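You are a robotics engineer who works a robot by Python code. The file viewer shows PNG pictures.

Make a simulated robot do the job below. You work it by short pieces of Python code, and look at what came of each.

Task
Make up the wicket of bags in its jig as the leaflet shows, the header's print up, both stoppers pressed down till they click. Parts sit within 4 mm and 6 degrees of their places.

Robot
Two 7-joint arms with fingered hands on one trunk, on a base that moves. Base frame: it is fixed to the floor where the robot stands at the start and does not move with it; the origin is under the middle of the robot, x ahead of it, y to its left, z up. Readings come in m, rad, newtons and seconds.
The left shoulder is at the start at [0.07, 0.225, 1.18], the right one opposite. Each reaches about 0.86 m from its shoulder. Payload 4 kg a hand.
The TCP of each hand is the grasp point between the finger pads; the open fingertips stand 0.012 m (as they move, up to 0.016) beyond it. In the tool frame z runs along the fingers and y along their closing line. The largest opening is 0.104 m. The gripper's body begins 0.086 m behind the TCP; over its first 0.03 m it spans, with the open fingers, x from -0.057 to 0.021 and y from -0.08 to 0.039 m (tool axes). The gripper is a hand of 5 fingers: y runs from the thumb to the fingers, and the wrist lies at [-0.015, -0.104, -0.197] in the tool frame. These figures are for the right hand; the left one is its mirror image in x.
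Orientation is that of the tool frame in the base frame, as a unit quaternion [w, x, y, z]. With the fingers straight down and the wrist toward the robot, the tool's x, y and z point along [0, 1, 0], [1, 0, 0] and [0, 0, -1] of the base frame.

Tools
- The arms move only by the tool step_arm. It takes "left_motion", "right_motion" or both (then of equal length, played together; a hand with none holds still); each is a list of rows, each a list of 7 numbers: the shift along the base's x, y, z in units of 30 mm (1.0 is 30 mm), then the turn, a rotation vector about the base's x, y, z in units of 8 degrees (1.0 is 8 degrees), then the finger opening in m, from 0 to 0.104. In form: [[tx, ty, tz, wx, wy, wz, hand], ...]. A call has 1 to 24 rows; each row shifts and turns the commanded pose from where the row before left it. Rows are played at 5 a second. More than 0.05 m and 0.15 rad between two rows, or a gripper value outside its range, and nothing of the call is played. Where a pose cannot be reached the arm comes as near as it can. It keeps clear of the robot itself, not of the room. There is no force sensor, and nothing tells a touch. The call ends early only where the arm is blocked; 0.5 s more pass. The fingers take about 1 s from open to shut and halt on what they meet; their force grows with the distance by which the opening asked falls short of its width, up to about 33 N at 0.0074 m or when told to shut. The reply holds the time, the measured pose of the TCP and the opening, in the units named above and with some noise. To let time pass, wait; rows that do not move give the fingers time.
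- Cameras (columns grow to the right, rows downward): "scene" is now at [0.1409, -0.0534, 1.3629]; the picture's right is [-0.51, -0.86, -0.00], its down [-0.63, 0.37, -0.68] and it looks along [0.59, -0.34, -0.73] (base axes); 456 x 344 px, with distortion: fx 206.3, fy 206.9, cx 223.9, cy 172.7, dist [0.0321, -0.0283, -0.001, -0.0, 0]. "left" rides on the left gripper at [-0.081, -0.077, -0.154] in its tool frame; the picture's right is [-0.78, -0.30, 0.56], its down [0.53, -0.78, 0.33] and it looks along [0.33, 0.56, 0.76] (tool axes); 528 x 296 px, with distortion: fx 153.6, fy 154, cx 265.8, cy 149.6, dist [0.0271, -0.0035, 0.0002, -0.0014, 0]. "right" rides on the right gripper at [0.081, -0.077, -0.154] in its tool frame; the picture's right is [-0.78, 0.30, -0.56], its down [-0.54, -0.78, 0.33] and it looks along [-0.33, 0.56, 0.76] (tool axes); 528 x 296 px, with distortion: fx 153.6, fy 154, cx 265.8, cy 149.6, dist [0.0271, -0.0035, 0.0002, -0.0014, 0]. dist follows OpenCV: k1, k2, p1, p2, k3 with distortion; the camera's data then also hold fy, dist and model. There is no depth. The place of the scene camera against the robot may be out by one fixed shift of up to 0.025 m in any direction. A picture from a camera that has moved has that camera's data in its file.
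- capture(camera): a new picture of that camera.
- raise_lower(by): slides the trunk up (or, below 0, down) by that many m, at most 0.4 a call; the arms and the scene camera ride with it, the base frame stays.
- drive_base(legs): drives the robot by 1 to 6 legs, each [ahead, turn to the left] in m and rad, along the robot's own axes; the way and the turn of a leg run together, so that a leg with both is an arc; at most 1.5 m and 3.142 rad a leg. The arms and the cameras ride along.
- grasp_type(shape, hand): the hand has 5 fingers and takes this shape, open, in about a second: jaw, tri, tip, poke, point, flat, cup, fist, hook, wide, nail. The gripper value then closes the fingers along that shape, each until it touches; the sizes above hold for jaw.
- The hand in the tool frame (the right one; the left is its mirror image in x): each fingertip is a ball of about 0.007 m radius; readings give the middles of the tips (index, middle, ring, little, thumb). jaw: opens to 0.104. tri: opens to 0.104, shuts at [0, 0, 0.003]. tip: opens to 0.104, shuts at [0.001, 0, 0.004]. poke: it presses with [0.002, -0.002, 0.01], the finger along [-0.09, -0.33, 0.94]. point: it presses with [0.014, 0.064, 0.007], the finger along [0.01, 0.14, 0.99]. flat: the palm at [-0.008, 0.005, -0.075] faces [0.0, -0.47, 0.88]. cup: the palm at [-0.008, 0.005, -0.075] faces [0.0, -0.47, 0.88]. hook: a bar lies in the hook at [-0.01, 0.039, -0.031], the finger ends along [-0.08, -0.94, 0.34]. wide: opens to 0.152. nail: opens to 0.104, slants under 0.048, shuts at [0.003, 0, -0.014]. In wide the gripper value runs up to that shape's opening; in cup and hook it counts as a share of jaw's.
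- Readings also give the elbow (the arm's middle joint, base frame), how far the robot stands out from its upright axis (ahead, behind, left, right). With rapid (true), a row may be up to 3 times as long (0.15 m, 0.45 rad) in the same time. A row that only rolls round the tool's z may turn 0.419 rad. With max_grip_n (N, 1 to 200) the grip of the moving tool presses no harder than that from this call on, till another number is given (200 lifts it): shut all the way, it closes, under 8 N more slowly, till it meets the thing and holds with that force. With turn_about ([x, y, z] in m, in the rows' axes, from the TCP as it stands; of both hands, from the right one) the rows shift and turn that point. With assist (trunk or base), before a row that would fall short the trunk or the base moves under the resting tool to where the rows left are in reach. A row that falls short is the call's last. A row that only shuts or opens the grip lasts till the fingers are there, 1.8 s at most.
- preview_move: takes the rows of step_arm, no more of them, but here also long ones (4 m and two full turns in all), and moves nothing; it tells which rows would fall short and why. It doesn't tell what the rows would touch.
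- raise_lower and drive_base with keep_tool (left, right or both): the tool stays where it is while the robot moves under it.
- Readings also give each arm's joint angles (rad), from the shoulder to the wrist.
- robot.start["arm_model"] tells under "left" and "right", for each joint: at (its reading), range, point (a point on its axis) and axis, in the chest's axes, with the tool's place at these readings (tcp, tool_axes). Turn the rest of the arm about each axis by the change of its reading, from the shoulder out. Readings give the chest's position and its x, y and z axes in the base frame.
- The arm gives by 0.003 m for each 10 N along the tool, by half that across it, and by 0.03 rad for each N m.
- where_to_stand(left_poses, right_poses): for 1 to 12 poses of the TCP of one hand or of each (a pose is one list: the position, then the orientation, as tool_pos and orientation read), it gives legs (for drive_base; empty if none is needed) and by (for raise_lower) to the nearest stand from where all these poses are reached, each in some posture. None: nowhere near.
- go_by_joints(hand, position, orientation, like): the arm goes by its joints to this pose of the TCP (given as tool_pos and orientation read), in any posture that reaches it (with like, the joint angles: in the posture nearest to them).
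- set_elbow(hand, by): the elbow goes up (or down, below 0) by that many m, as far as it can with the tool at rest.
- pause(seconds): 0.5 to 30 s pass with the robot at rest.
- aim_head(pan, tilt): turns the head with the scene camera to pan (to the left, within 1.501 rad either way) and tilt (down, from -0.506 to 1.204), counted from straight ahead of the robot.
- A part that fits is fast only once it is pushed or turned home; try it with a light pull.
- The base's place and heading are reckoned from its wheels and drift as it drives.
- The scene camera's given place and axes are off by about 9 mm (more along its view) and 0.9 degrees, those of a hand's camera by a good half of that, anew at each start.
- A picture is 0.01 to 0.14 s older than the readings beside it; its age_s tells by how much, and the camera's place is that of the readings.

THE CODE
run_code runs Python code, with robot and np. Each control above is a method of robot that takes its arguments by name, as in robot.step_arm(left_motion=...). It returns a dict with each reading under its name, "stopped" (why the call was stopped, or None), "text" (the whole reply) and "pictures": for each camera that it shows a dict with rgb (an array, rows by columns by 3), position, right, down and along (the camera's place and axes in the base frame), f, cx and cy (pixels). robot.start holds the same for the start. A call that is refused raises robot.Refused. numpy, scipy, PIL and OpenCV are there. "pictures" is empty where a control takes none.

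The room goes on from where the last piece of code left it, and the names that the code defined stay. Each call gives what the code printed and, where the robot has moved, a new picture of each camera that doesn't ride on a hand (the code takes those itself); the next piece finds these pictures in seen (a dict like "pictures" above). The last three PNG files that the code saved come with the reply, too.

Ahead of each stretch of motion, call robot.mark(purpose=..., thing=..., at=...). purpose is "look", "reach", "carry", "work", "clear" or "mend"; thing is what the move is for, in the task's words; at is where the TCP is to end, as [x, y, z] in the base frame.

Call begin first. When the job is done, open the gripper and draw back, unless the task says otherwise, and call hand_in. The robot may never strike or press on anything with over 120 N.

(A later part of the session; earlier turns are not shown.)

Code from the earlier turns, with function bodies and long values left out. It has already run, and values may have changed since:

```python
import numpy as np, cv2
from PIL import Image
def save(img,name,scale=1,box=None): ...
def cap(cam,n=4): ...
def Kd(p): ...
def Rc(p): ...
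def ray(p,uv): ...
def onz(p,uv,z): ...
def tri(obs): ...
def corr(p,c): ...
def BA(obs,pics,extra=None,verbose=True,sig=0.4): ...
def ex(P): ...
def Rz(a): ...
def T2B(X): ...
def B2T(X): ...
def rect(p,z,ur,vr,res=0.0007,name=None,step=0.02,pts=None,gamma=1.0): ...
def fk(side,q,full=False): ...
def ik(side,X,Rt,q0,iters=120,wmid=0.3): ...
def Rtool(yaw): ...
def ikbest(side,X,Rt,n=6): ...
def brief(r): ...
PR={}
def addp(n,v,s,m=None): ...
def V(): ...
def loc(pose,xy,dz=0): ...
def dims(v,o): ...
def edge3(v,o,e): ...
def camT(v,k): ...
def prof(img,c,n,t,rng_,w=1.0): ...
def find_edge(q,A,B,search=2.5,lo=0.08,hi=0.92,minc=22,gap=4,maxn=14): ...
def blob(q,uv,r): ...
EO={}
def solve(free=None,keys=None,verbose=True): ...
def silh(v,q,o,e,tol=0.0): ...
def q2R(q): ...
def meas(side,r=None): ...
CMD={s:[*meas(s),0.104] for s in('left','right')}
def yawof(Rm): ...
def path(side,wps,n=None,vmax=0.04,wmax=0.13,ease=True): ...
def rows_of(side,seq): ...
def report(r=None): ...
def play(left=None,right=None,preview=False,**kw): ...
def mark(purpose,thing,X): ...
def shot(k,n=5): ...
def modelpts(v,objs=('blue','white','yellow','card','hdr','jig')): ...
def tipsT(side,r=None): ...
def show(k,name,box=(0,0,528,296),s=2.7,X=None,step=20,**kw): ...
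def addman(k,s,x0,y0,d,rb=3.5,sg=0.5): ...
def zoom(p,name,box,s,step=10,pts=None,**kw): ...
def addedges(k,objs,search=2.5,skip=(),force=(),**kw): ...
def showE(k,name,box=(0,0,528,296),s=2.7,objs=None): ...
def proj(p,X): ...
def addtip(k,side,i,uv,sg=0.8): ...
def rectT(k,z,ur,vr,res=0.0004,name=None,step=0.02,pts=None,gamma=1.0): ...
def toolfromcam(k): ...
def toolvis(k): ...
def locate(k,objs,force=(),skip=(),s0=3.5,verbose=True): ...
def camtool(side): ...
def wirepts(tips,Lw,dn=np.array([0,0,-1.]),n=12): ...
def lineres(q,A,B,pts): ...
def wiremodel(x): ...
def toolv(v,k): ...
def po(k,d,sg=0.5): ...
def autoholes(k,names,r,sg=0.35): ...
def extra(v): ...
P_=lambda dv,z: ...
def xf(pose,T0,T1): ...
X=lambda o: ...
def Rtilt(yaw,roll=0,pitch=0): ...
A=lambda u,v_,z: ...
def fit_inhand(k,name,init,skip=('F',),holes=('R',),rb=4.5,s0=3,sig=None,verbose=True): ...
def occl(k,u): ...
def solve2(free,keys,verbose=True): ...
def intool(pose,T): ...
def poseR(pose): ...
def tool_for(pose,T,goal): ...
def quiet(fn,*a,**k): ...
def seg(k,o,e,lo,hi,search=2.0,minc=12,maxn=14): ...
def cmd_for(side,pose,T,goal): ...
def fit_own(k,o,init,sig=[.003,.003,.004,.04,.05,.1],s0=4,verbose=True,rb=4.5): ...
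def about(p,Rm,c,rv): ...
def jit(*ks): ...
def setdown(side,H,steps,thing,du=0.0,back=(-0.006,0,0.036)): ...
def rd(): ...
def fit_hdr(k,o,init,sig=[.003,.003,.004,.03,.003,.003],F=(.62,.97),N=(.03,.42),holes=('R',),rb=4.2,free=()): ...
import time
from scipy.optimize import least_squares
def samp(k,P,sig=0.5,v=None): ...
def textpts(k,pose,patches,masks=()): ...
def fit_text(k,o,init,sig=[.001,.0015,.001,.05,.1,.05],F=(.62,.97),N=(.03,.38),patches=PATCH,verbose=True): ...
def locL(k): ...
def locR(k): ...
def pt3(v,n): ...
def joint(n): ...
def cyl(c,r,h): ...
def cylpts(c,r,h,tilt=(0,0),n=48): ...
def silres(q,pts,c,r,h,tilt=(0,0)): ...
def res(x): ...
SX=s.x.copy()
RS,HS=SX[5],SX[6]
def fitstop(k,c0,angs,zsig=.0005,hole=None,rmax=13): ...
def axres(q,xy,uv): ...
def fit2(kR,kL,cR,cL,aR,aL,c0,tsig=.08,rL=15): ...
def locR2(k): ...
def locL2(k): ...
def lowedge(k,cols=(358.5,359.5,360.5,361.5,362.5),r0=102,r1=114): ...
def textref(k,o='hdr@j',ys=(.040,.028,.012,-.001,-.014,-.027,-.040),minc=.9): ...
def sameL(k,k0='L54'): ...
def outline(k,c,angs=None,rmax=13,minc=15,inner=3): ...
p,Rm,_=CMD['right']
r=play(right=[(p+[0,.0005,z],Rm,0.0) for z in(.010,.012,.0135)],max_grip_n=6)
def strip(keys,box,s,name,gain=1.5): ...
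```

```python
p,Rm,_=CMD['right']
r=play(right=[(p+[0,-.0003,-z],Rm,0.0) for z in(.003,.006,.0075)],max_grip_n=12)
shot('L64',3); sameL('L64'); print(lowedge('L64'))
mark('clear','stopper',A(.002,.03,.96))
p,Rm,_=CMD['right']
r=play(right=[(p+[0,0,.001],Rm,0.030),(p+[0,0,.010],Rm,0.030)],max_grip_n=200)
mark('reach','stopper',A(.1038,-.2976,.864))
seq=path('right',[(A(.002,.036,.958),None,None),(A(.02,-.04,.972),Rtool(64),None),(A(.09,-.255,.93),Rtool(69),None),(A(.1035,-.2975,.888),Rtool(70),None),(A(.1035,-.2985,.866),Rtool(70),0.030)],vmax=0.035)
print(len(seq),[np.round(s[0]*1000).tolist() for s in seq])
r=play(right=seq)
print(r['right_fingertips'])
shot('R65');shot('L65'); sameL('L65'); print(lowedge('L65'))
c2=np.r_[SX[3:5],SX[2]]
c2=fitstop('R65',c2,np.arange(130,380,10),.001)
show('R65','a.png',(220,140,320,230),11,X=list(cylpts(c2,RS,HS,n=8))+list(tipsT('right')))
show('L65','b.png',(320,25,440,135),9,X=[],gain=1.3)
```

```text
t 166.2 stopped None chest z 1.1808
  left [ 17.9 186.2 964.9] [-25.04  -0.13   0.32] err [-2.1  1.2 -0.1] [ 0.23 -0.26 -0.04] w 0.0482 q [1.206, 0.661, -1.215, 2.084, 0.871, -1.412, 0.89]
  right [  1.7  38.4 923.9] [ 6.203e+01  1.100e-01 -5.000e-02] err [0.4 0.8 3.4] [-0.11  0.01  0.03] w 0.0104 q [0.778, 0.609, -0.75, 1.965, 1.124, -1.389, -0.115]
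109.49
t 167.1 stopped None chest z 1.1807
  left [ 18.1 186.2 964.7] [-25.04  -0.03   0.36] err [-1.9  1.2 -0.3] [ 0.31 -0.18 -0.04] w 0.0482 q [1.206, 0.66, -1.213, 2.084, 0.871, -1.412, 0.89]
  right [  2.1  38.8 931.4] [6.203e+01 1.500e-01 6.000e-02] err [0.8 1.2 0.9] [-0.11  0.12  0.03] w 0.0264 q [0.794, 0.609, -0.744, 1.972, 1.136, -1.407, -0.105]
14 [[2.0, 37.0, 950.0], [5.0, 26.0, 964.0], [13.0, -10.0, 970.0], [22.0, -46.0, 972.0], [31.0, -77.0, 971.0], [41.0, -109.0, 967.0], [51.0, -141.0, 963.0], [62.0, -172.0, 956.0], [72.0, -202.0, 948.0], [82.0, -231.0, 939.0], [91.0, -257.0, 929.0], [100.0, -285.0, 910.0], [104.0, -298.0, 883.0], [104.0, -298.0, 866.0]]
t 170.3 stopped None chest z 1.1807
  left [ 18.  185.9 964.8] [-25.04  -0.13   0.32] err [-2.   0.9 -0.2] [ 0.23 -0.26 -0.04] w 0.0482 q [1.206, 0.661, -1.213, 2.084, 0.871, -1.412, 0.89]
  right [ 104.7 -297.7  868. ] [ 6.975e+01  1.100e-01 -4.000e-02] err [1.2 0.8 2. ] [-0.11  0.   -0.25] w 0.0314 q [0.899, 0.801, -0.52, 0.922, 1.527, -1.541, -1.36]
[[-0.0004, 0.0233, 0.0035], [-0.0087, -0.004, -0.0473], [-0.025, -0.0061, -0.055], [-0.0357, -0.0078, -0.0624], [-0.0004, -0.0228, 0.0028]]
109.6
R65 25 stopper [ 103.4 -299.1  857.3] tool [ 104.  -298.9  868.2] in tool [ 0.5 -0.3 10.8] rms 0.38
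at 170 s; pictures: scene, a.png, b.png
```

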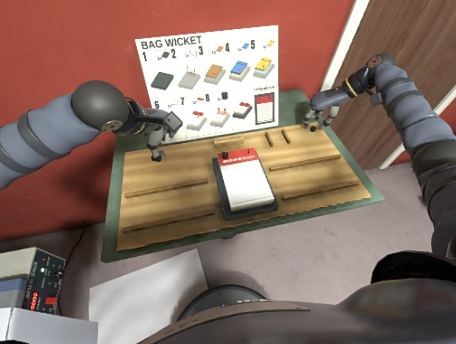

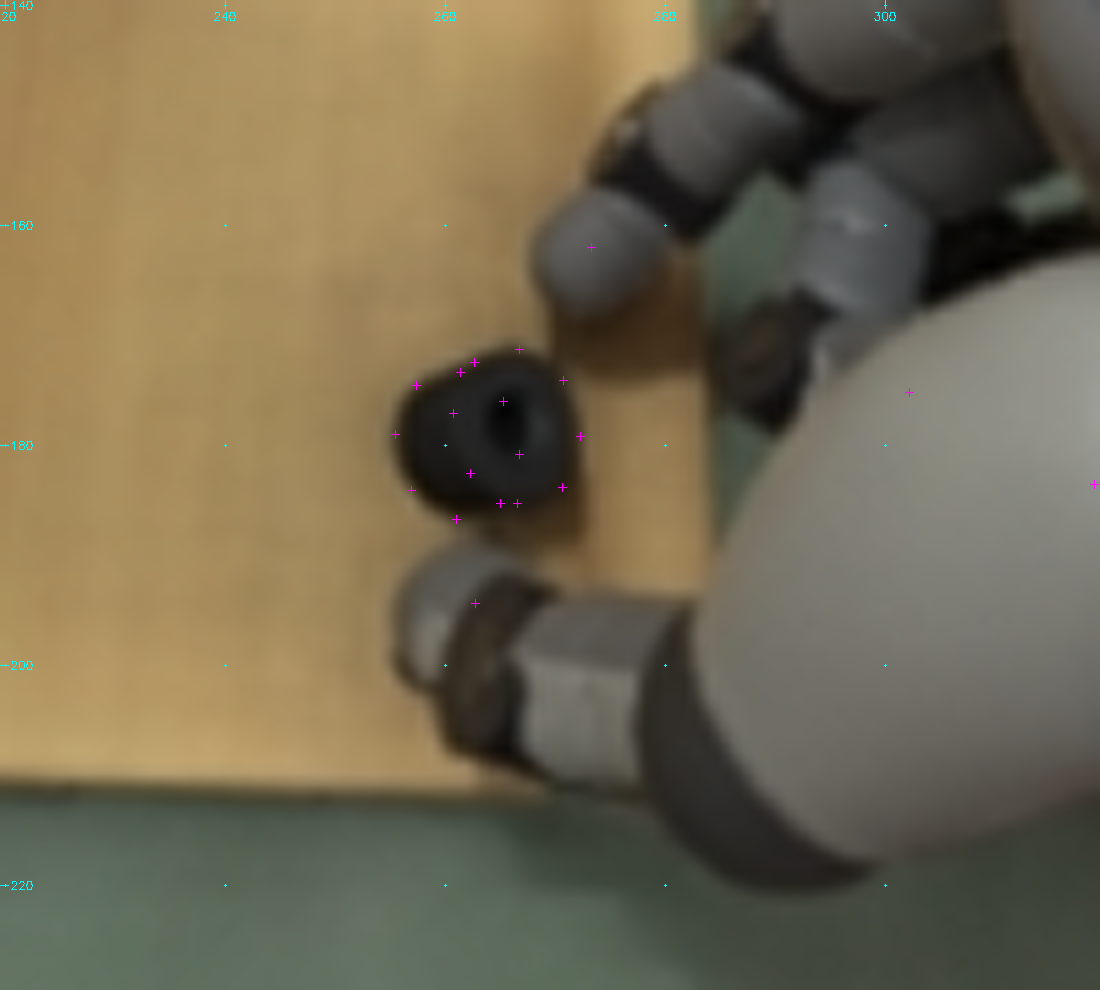

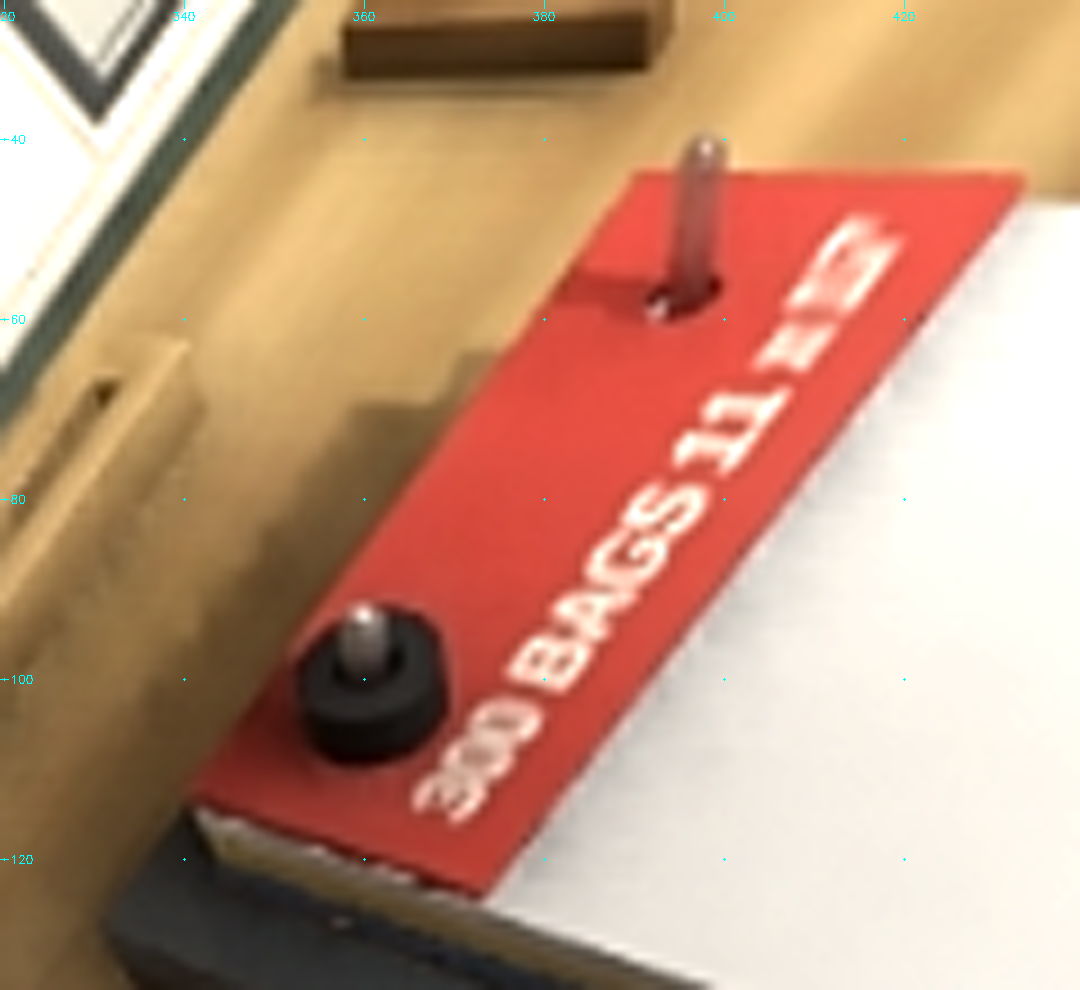

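```python
p,Rm,_=CMD['right']
p1=p+Rm@np.array([.0002,0,.0036])
r=play(right=[(p1,Rm,0.028),(p1,Rm,0.028)]+[(p1,Rm,0.0)]*4,max_grip_n=6)
print(r['right_fingertips']); print(np.round(tipsT('right')*1000,1))
time.sleep(.3)
shot('R66'); strip(['R55','R66'],(245,155,290,205),14,'a.png',1.8)
```

```text
t 172.8 stopped None chest z 1.1807
  left [ 18.2 186.  964.7] [-25.04  -0.03   0.36] err [-1.8  1.  -0.3] [ 0.31 -0.18 -0.04] w 0.0482 q [1.206, 0.661, -1.213, 2.084, 0.871, -1.412, 0.89]
  right [ 105.  -297.1  863.5] [69.79  0.07 -0.15] err [1.7 1.3 1.1] [-0.12 -0.11 -0.21] w 0.0122 q [0.89, 0.801, -0.518, 0.922, 1.527, -1.534, -1.363]
[[-0.0002, 0.0138, 0.0036], [-0.0084, -0.0028, -0.0564], [-0.025, -0.0073, -0.0634], [-0.0376, -0.0069, -0.0688], [0.0001, -0.0148, 0.003]]
[[ 110.  -284.2  859.9]
 [ 111.8 -302.5  919.9]
 [ 125.8 -312.4  927. ]
 [ 137.8 -316.4  932.4]
 [  99.8 -310.9  860.5]]
at 173 s; pictures: scene, t.png, a.png
```

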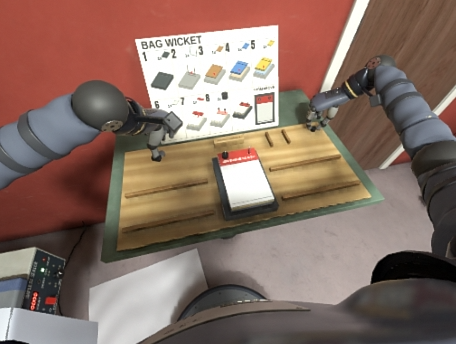

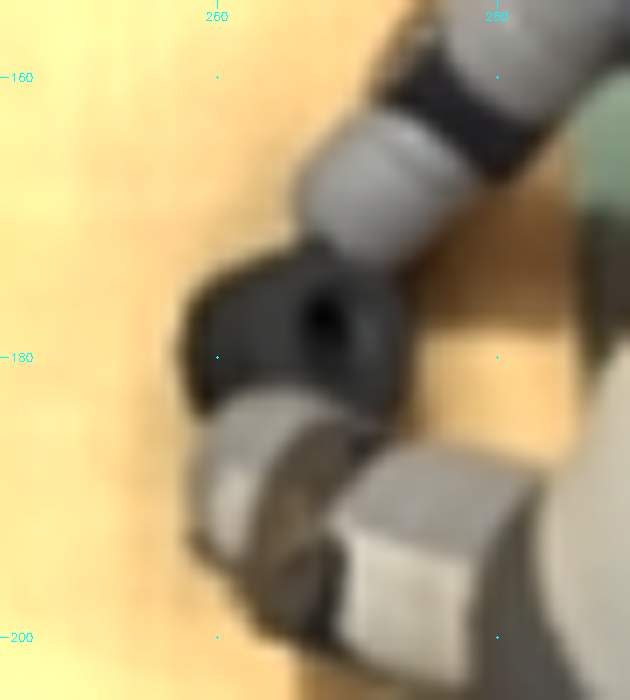

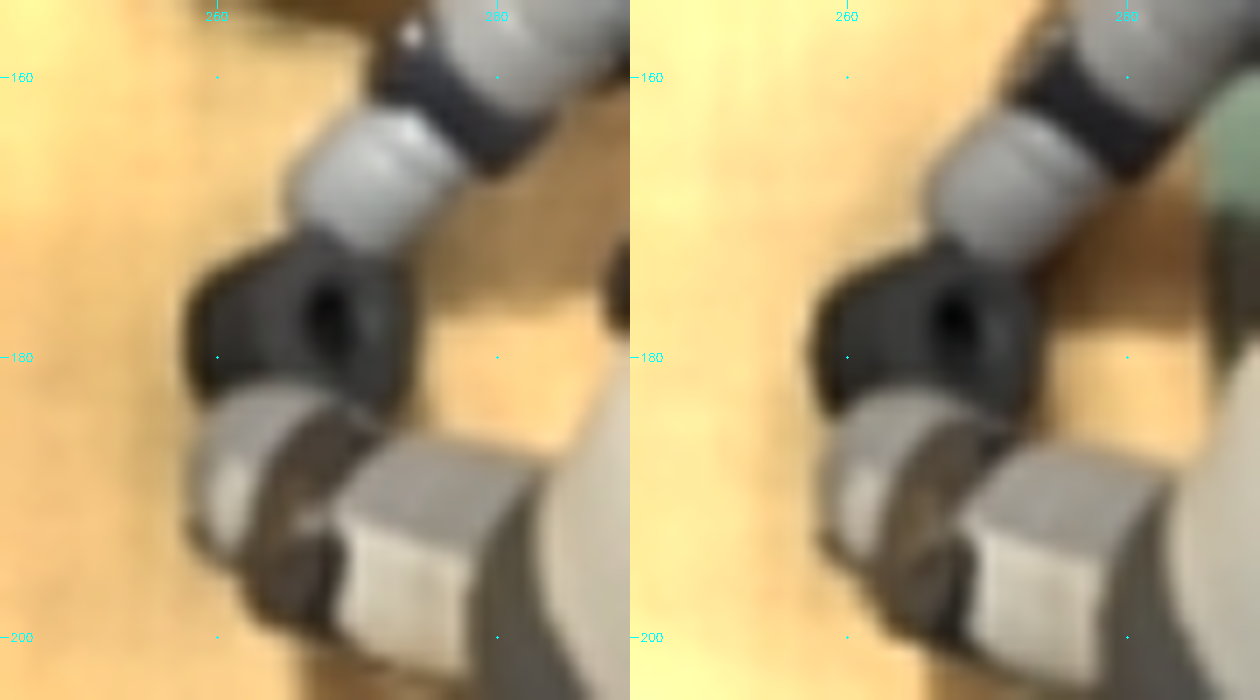

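```python
mark('carry','stopper',A(.0027,-.0316,.923))
p,Rm,_=CMD['right']
seq=[(p+[0,0,.005],Rm,0.0)]
CMD_=CMD['right']; CMD['right']=[seq[0][0],Rm,0.0]
seq+=path('right',[(A(.100,-.288,.900),None,None),(A(.055,-.16,.955),Rtool(63),None),(A(.010,-.052,.966),Rtool(56),None),(A(.0027,-.0316,.9555),Rtool(56),None)],vmax=0.03)
CMD['right']=CMD_
print(len(seq),[np.round(s[0]*1000).tolist() for s in seq])
r=play(right=seq)
shot('R67');shot('L67'); sameL('L67')
def locR3(k):
    PR['j'+k][2][:]=[.0015]*3+[.002]*3
    for it in range(3):
        EO[k]={}; textref(k); s_=2.5 if it==0 else 1.5
        seg(k,'hdr@j','L',.1,.9,s_); seg(k,'hdr@j','R',.1,.6,s_); seg(k,'jig','L',.05,.95,s_); seg(k,'jig','N',.05,.95,s_); seg(k,'hdr@j','F',.02,.15,s_,maxn=4); solve2(['j'+k],[k],it==2)
locR3('R67'); v=V(); T=toolv(v,'R67'); c67=T[0]+T[1]@np.array([.0005,-.0004,.0075])
show('R67','a.png',(225,110,305,215),11,X=list(cylpts(c67,RS,HS,n=8))+[v['wR3']],gain=1.3)
show('L67','b.png',(370,10,430,70),18,X=list(cylpts(c67,RS,HS,n=8))+[v['wR3']],gain=1.5)
show('L65','c.png',(384,34,410,64),30,X=[v['wR3']],gain=1.5)
```

```text
13 [[103.0, -298.0, 867.0], [102.0, -295.0, 883.0], [99.0, -284.0, 906.0], [92.0, -264.0, 921.0], [83.0, -238.0, 934.0], [73.0, -208.0, 944.0], [62.0, -179.0, 951.0], [52.0, -151.0, 956.0], [40.0, -124.0, 960.0], [28.0, -97.0, 964.0], [17.0, -70.0, 966.0], [7.0, -44.0, 964.0], [3.0, -32.0, 956.0]]
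t 175.8 stopped None chest z 1.18
  left [ 18.2 186.  964.7] [-25.04  -0.03   0.36] err [-1.8  1.  -0.3] [ 0.31 -0.18 -0.04] w 0.0482 q [1.208, 0.66, -1.213, 2.084, 0.873, -1.414, 0.89]
  right [  5.1 -29.6 954.8] [ 5.618e+01  3.600e-01 -5.000e-02] err [ 2.4  2.  -0.7] [-0.33  0.16  0.18] w 0.0122 q [0.768, 0.771, -0.625, 2.019, 1.232, -1.421, -0.096]
R67 hdr@jL:0.2/0.2 hdr@jR:0.0/0.2 jigL:-0.1/0.4 jigN:-0.0/0.1 hdr@jF:0.2/0.6 hdr@j#-0.0155,0.04:(0.0,-0.1) hdr@j#-0.0155,0.028:(-0.1,-0.0) hdr@j#-0.0155,0.012:(-0.1,0.1) hdr@j#-0.0155,-0.001:(0.0,-0.1) hdr@j#-0.0155,-0.014:(-0.0,0.1) hdr@j#-0.0155,-0.027:(-0.1,0.1) hdr@j#-0.0155,-0.04:(0.1,-0.0)
cost 12.3 n 62
at 176 s; pictures: scene, a.png, b.png, c.png
```

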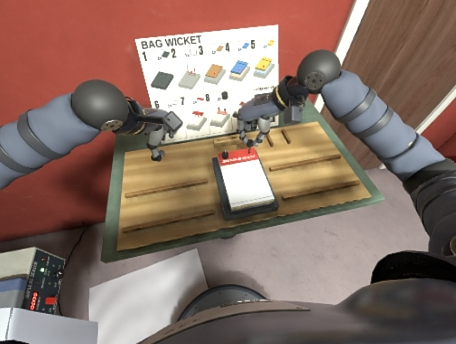

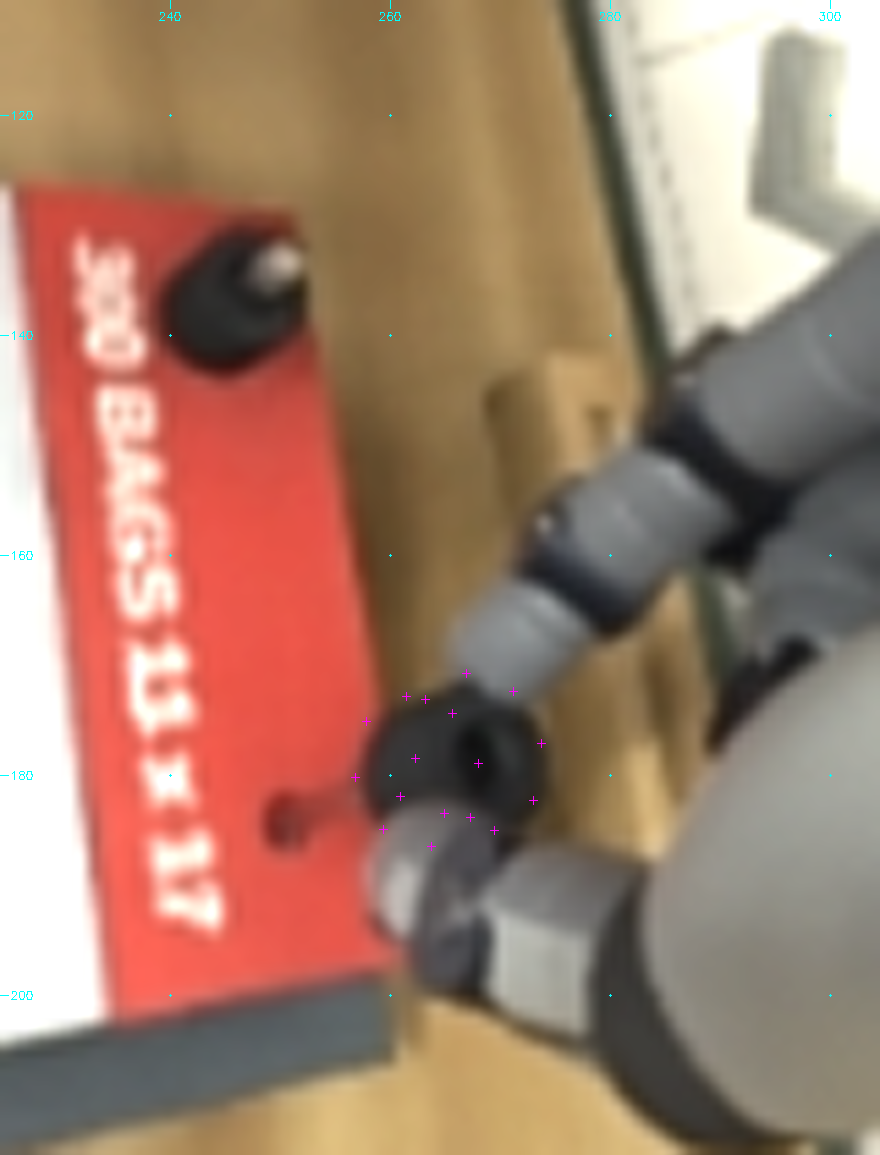

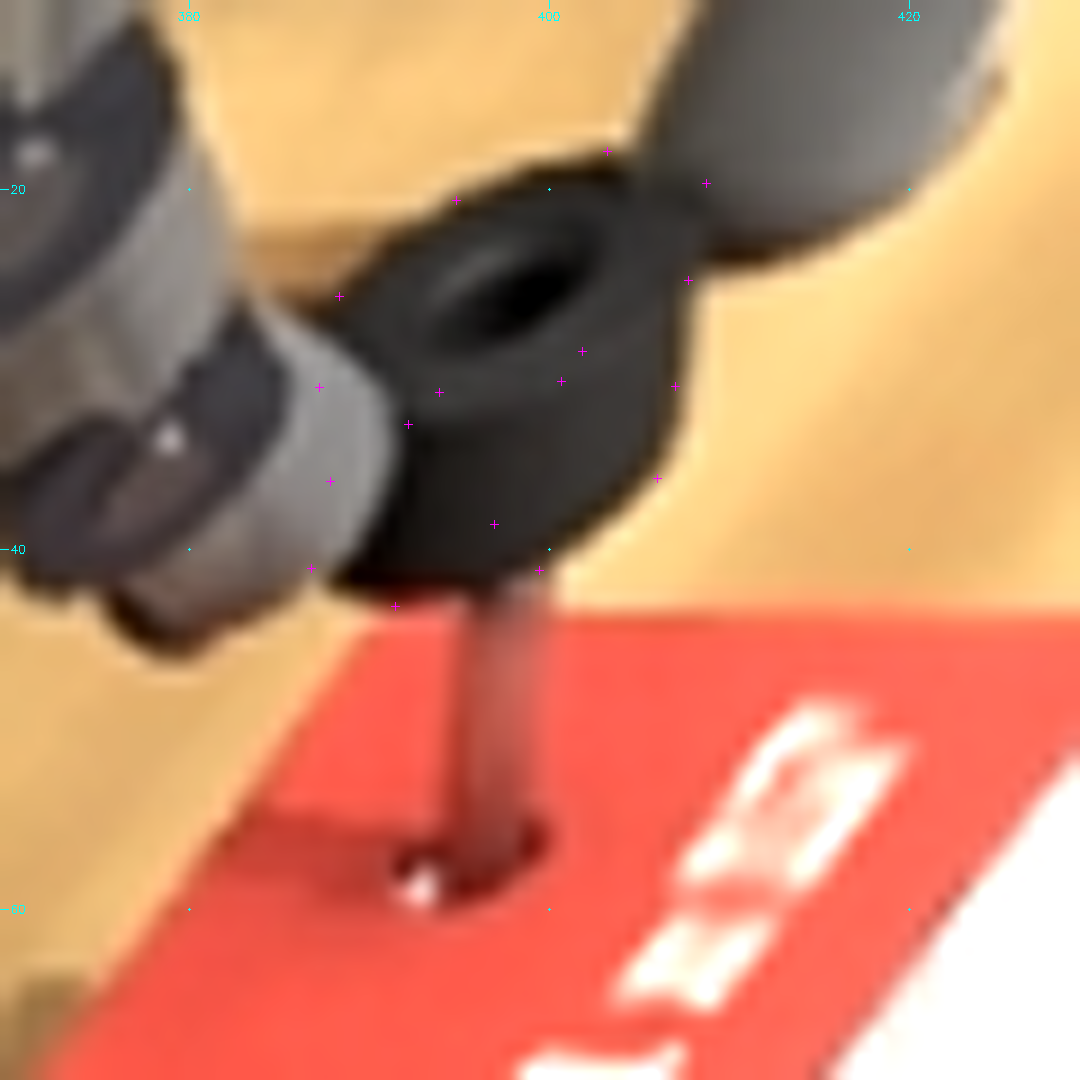

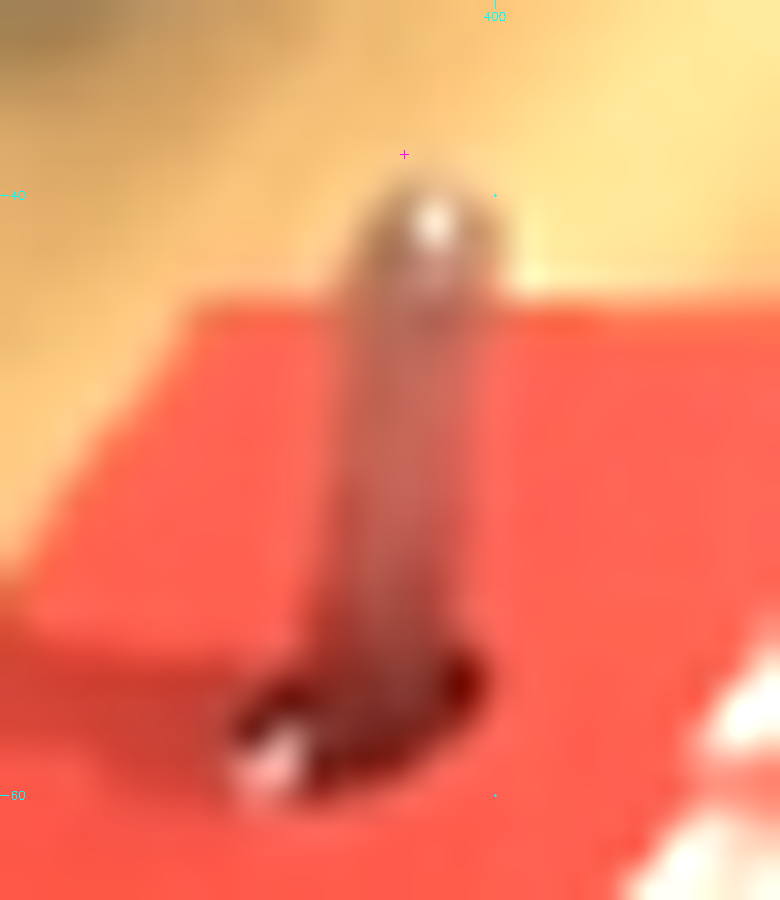

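```python
v=V(); qR=camT(v,'R67'); qL=camT(v,'L67')
show('R67','c.png',(245,168,277,192),32,X=[],gain=1.6)
s=least_squares(lambda x:np.r_[axres(qL,x,[(397.7,43),(397.0,49),(396.4,55)]),axres(qR,x,[(251.3,183.7),(255.5,182.4)])],[.002,-.032],x_scale=.001)
WR=s.x; print('leg',WR*1000,np.round(s.fun,2))
x67=fit2('R67','L67',(265.8,178.3),(397.5,30),np.r_[np.arange(150,265,10),np.arange(-30,35,10)],np.r_[np.arange(-150,-70,10),np.arange(-20,75,10),110,120],c67,rL=16)
```

```text
leg [  1.29483424 -31.29947002] [-0.01  0.03 -0.02  0.   -0.  ]
stopper [  3.2 -30.9 946.2] tilt deg [0.5 3. ] +- [2.5 2.1] bottom [  2.9 -30.9 939.9] rms 2.86 19 20 tool [  3.2 -30.2 954.1] in tool [-0.4 -0.6  7.9]
at 176 s; pictures: c.png, a.png, b.png
```

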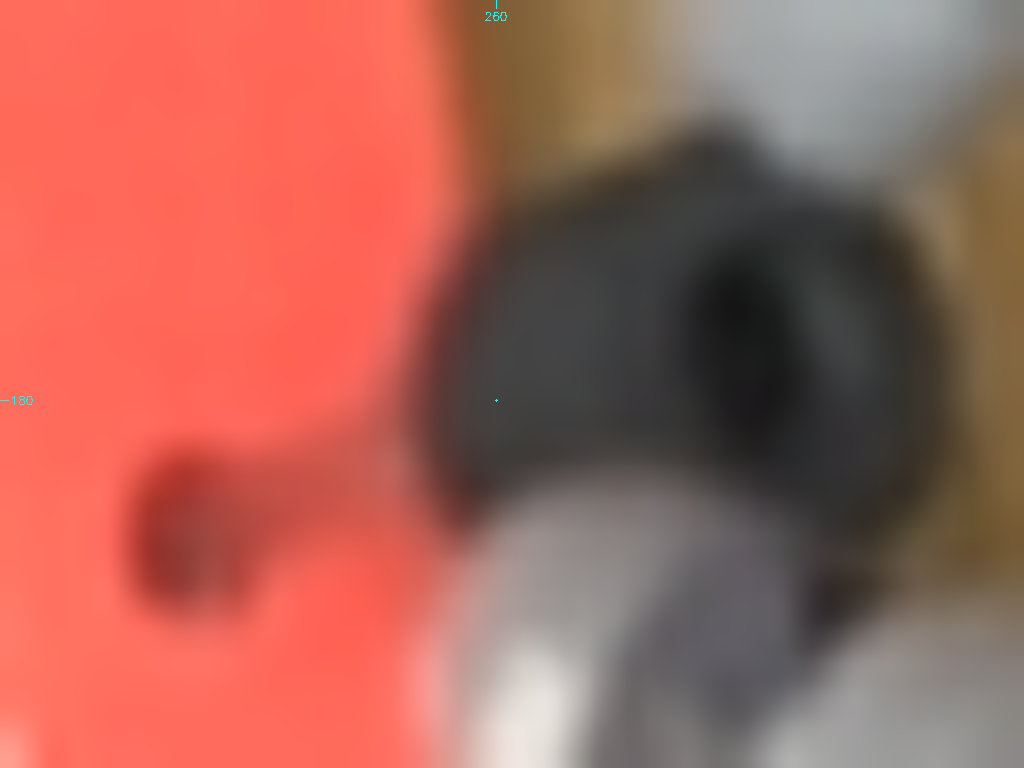

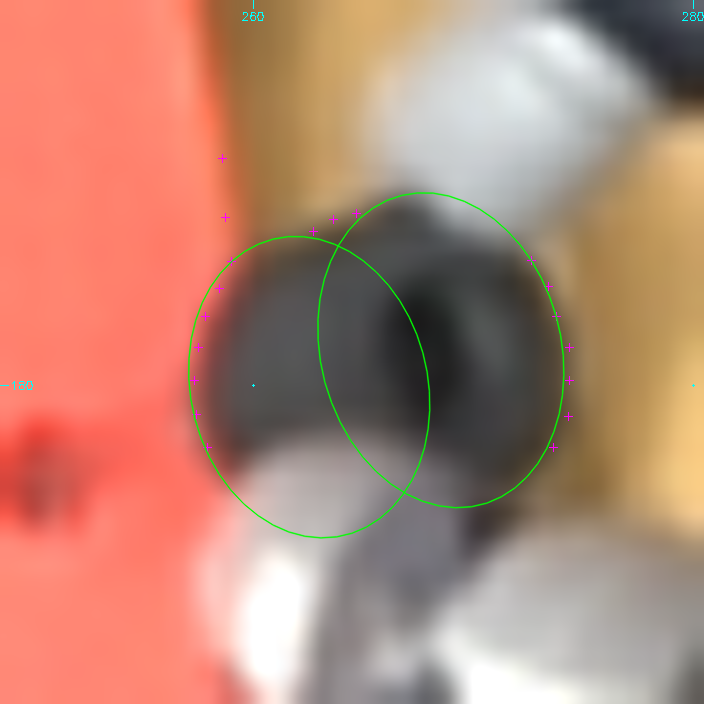

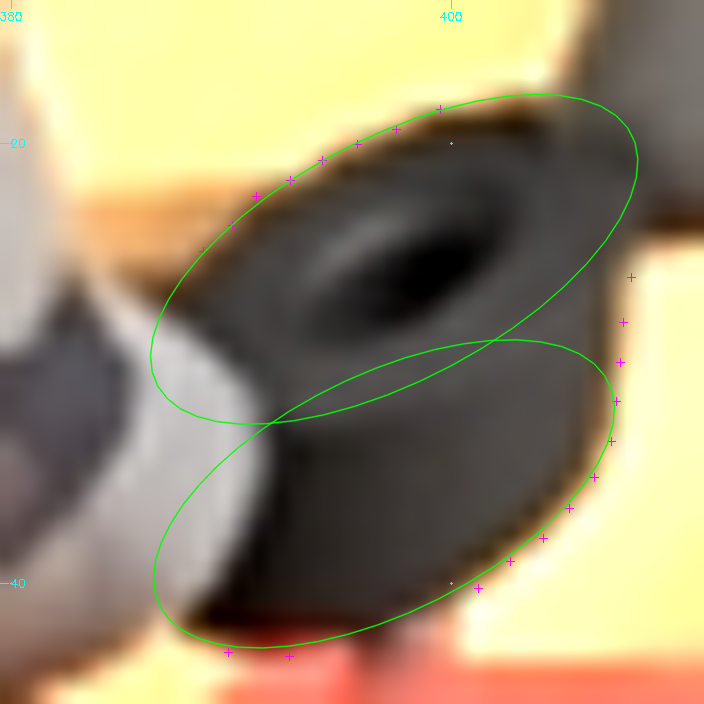

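```python
p,Rm,_=CMD['right']
r=play(right=[(p+[-.0016,-.0005,-z],Rm,0.0) for z in(.001,.004,.008,.013,.018,.022)])
print(r['right_fingertips'])
shot('R68',3);shot('L68',3); sameL('L68')
strip(['R58','R68'],(245,155,290,205),12,'a.png',1.8)
show('L68','b.png',(370,20,430,80),14,X=[],gain=1.8)
```

```text
t 177.4 stopped None chest z 1.18
  left [ 18.3 186.1 964.7] [-25.04  -0.03   0.36] err [-1.7  1.1 -0.3] [ 0.31 -0.18 -0.04] w 0.0482 q [1.208, 0.66, -1.213, 2.084, 0.873, -1.412, 0.89]
  right [  3.5 -30.8 934.3] [56.18  0.26  0.  ] err [2.4 1.3 0.8] [-0.21  0.14  0.18] w 0.0141 q [0.719, 0.78, -0.634, 2.016, 1.206, -1.374, -0.119]
[[-0.0002, 0.0138, 0.0036], [-0.0094, -0.0017, -0.0579], [-0.0241, -0.0035, -0.0663], [-0.0372, -0.0059, -0.0703], [0.001, -0.0147, 0.0026]]
at 177 s; pictures: scene, t.png, a.png, b.png
```

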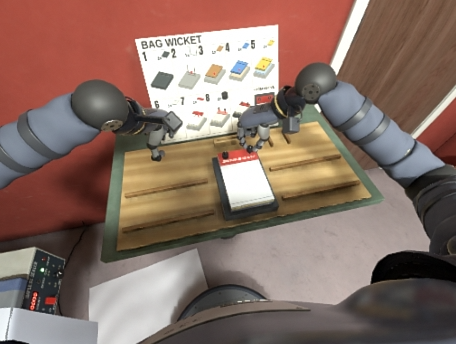

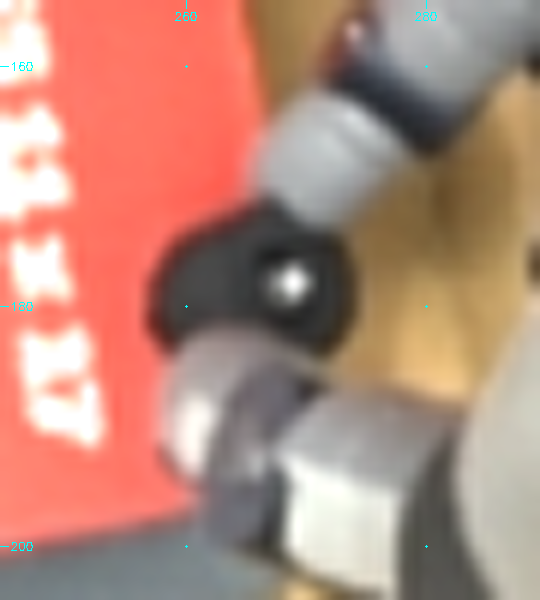

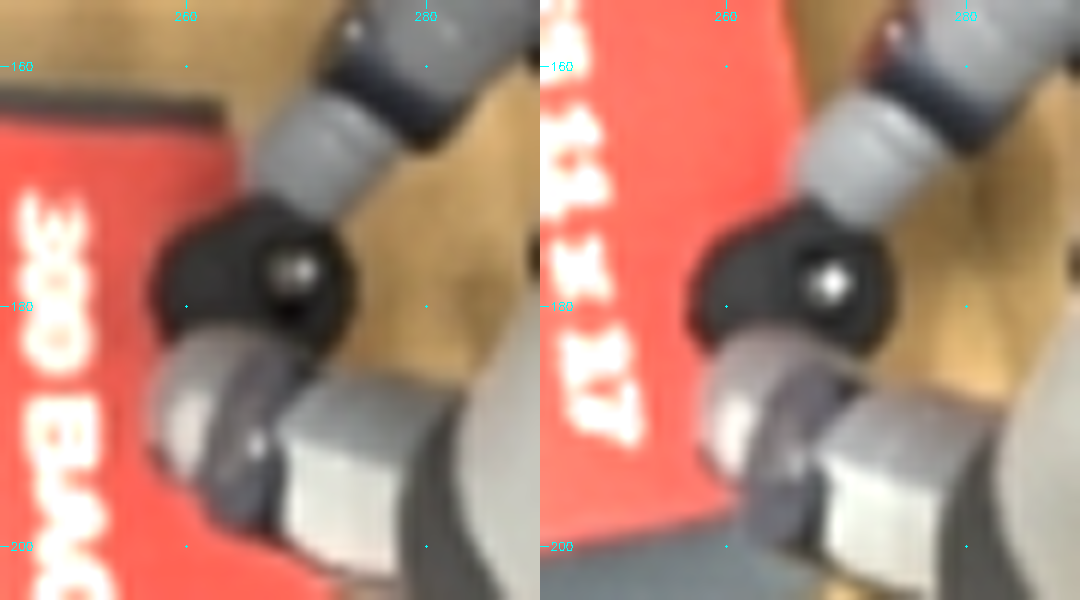

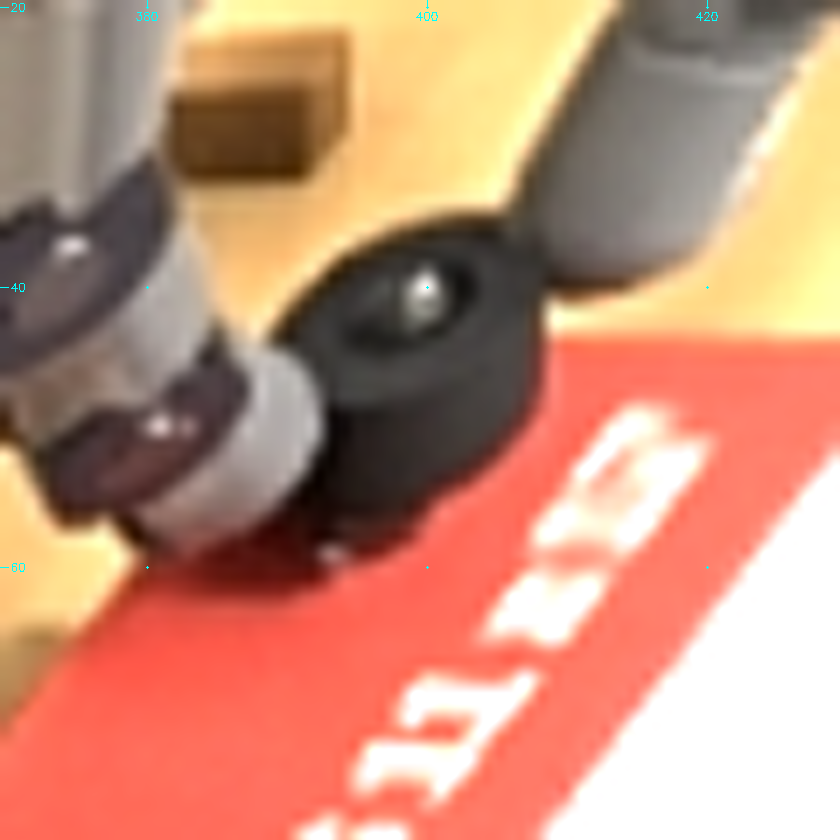

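```python
mark('work','stopper',A(.003,-.031,.921))
p,Rm,_=CMD['right']
r=play(right=[(p+[.0005,.0002,-z],Rm,0.0) for z in(.002,.006,.010,.013,.016,.018,.0185)],max_grip_n=22)
print(r['right_fingertips'])
shot('R69',3);shot('L69',5); sameL('L69')
strip(['R61','R69'],(245,155,290,205),12,'a.png',1.8)
show('L69','b.png',(340,20,430,120),10,X=[],gain=1.8)
```

```text
t 179.2 stopped None chest z 1.1796
  left [ 17.1 186.4 965. ] [-25.04  -0.13   0.32] err [-2.9  1.4 -0. ] [ 0.23 -0.26 -0.04] w 0.0482 q [1.206, 0.66, -1.213, 2.084, 0.871, -1.412, 0.89]
  right [  3.3 -30.8 921.5] [56.23 -0.25 -0.26] err [1.7 1.1 6.5] [ 0.07 -0.36  0.23] w 0.0124 q [0.689, 0.782, -0.639, 2.009, 1.185, -1.339, -0.138]
[[0.0015, 0.012, 0.004], [-0.0085, -0.0032, -0.0589], [-0.0243, -0.0048, -0.0655], [-0.0371, -0.0049, -0.0711], [0.0004, -0.0151, 0.0028]]
at 179 s; pictures: scene, t.png, a.png, b.png
```

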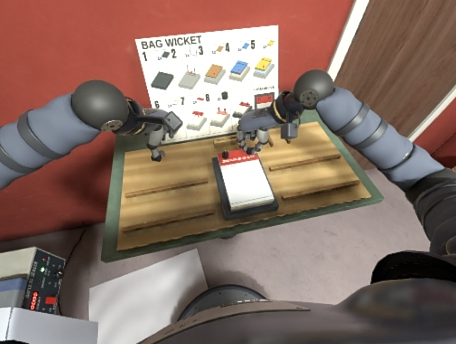

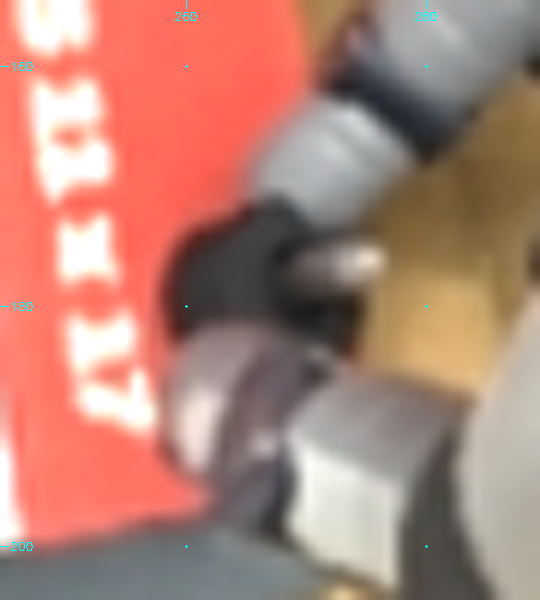

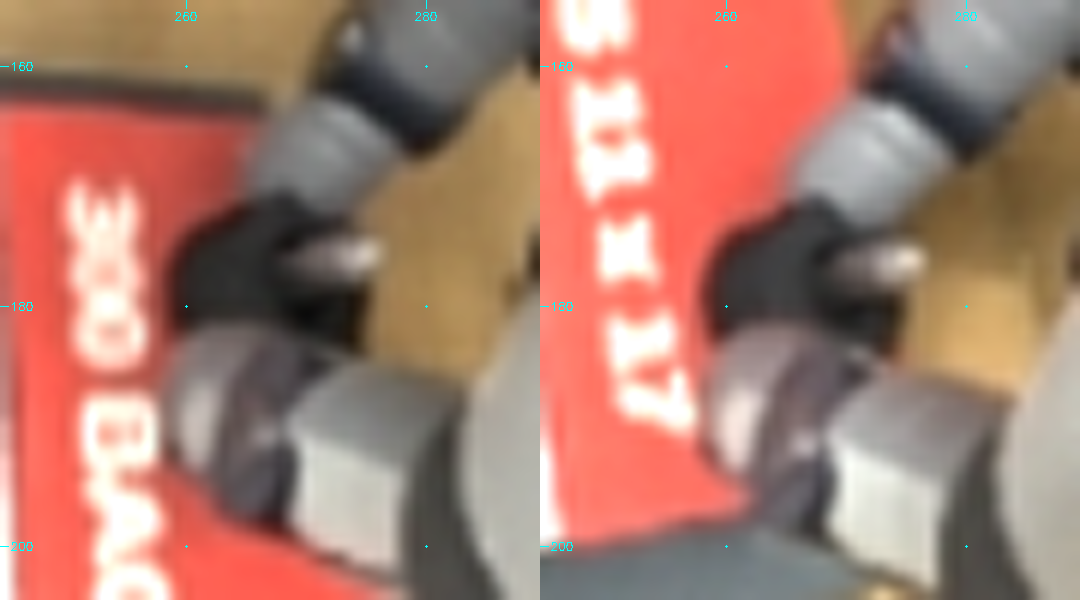

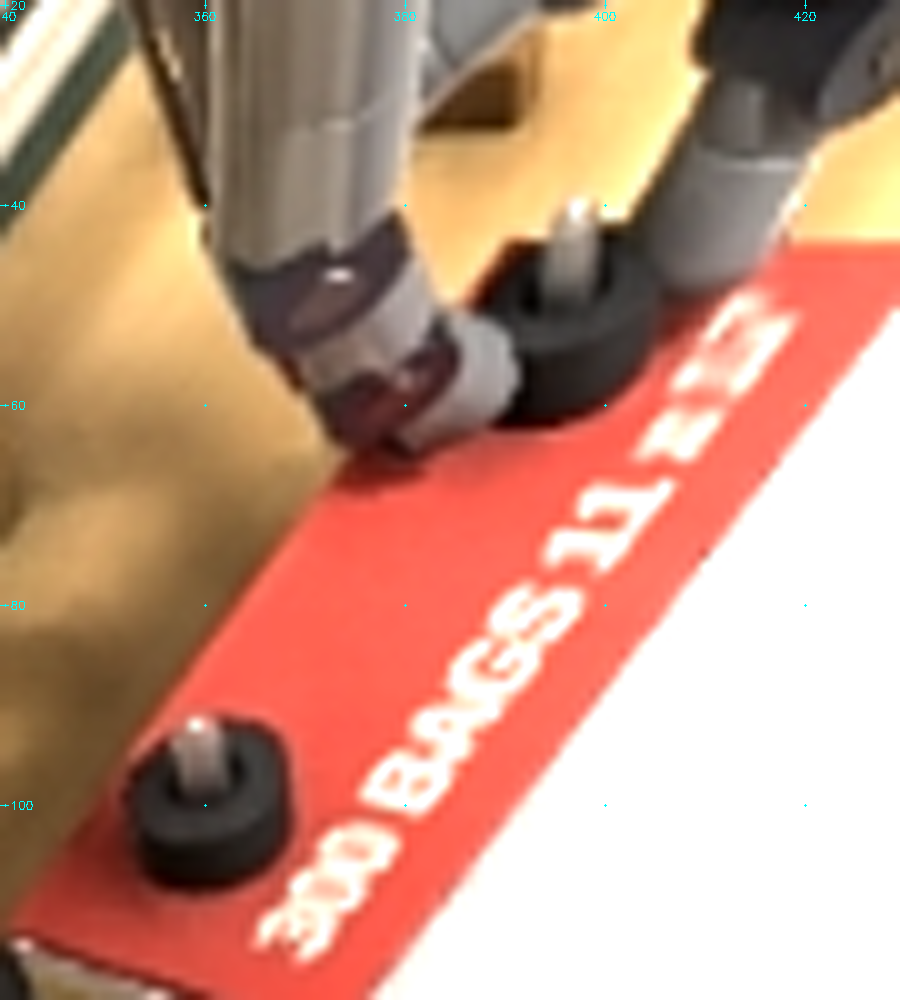

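```python
p,Rm,_=CMD['right']
r=play(right=[(p+[0,0,z],Rm,0.0) for z in(.004,.0075)])
shot('L70',3); sameL('L70')
r=play(right=[(p+[0,0,z],Rm,0.0) for z in(.010,.0125)],max_grip_n=6)
shot('R71',3);shot('L71',5); sameL('L71')
print([lowedge(k) for k in('L65','L69','L70','L71')])
strip(['R69','R71'],(240,120,295,205),10,'a.png',1.8)
strip(['L70','L71'],(345,25,415,120),10,'b.png',1.8)
```

```text
t 180.0 stopped None chest z 1.1802
  left [ 19.2 186.7 965.9] [-25.04  -0.03   0.36] err [-0.8  1.7  0.9] [ 0.31 -0.18 -0.04] w 0.0482 q [1.208, 0.66, -1.213, 2.084, 0.873, -1.414, 0.89]
  right [  2.1 -30.3 924.5] [5.608e+01 1.500e-01 5.000e-02] err [0.5 1.6 2. ] [-0.1   0.13  0.08] w 0.0124 q [0.698, 0.782, -0.641, 2.012, 1.19, -1.353, -0.129]
t 180.8 stopped None chest z 1.1804
  left [ 19.3 186.6 965.9] [-25.04  -0.03   0.36] err [-0.7  1.6  0.9] [ 0.31 -0.18 -0.04] w 0.0482 q [1.208, 0.66, -1.213, 2.084, 0.873, -1.414, 0.89]
  right [  3.1 -31.3 928.8] [5.608e+01 1.500e-01 5.000e-02] err [1.5 0.6 1.3] [-0.1   0.13  0.08] w 0.0132 q [0.705, 0.78, -0.639, 2.012, 1.196, -1.361, -0.126]
[np.float64(109.6), np.float64(108.8), np.float64(109.45), np.float64(108.0)]
at 181 s; pictures: scene, a.png, t.png, b.png
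```

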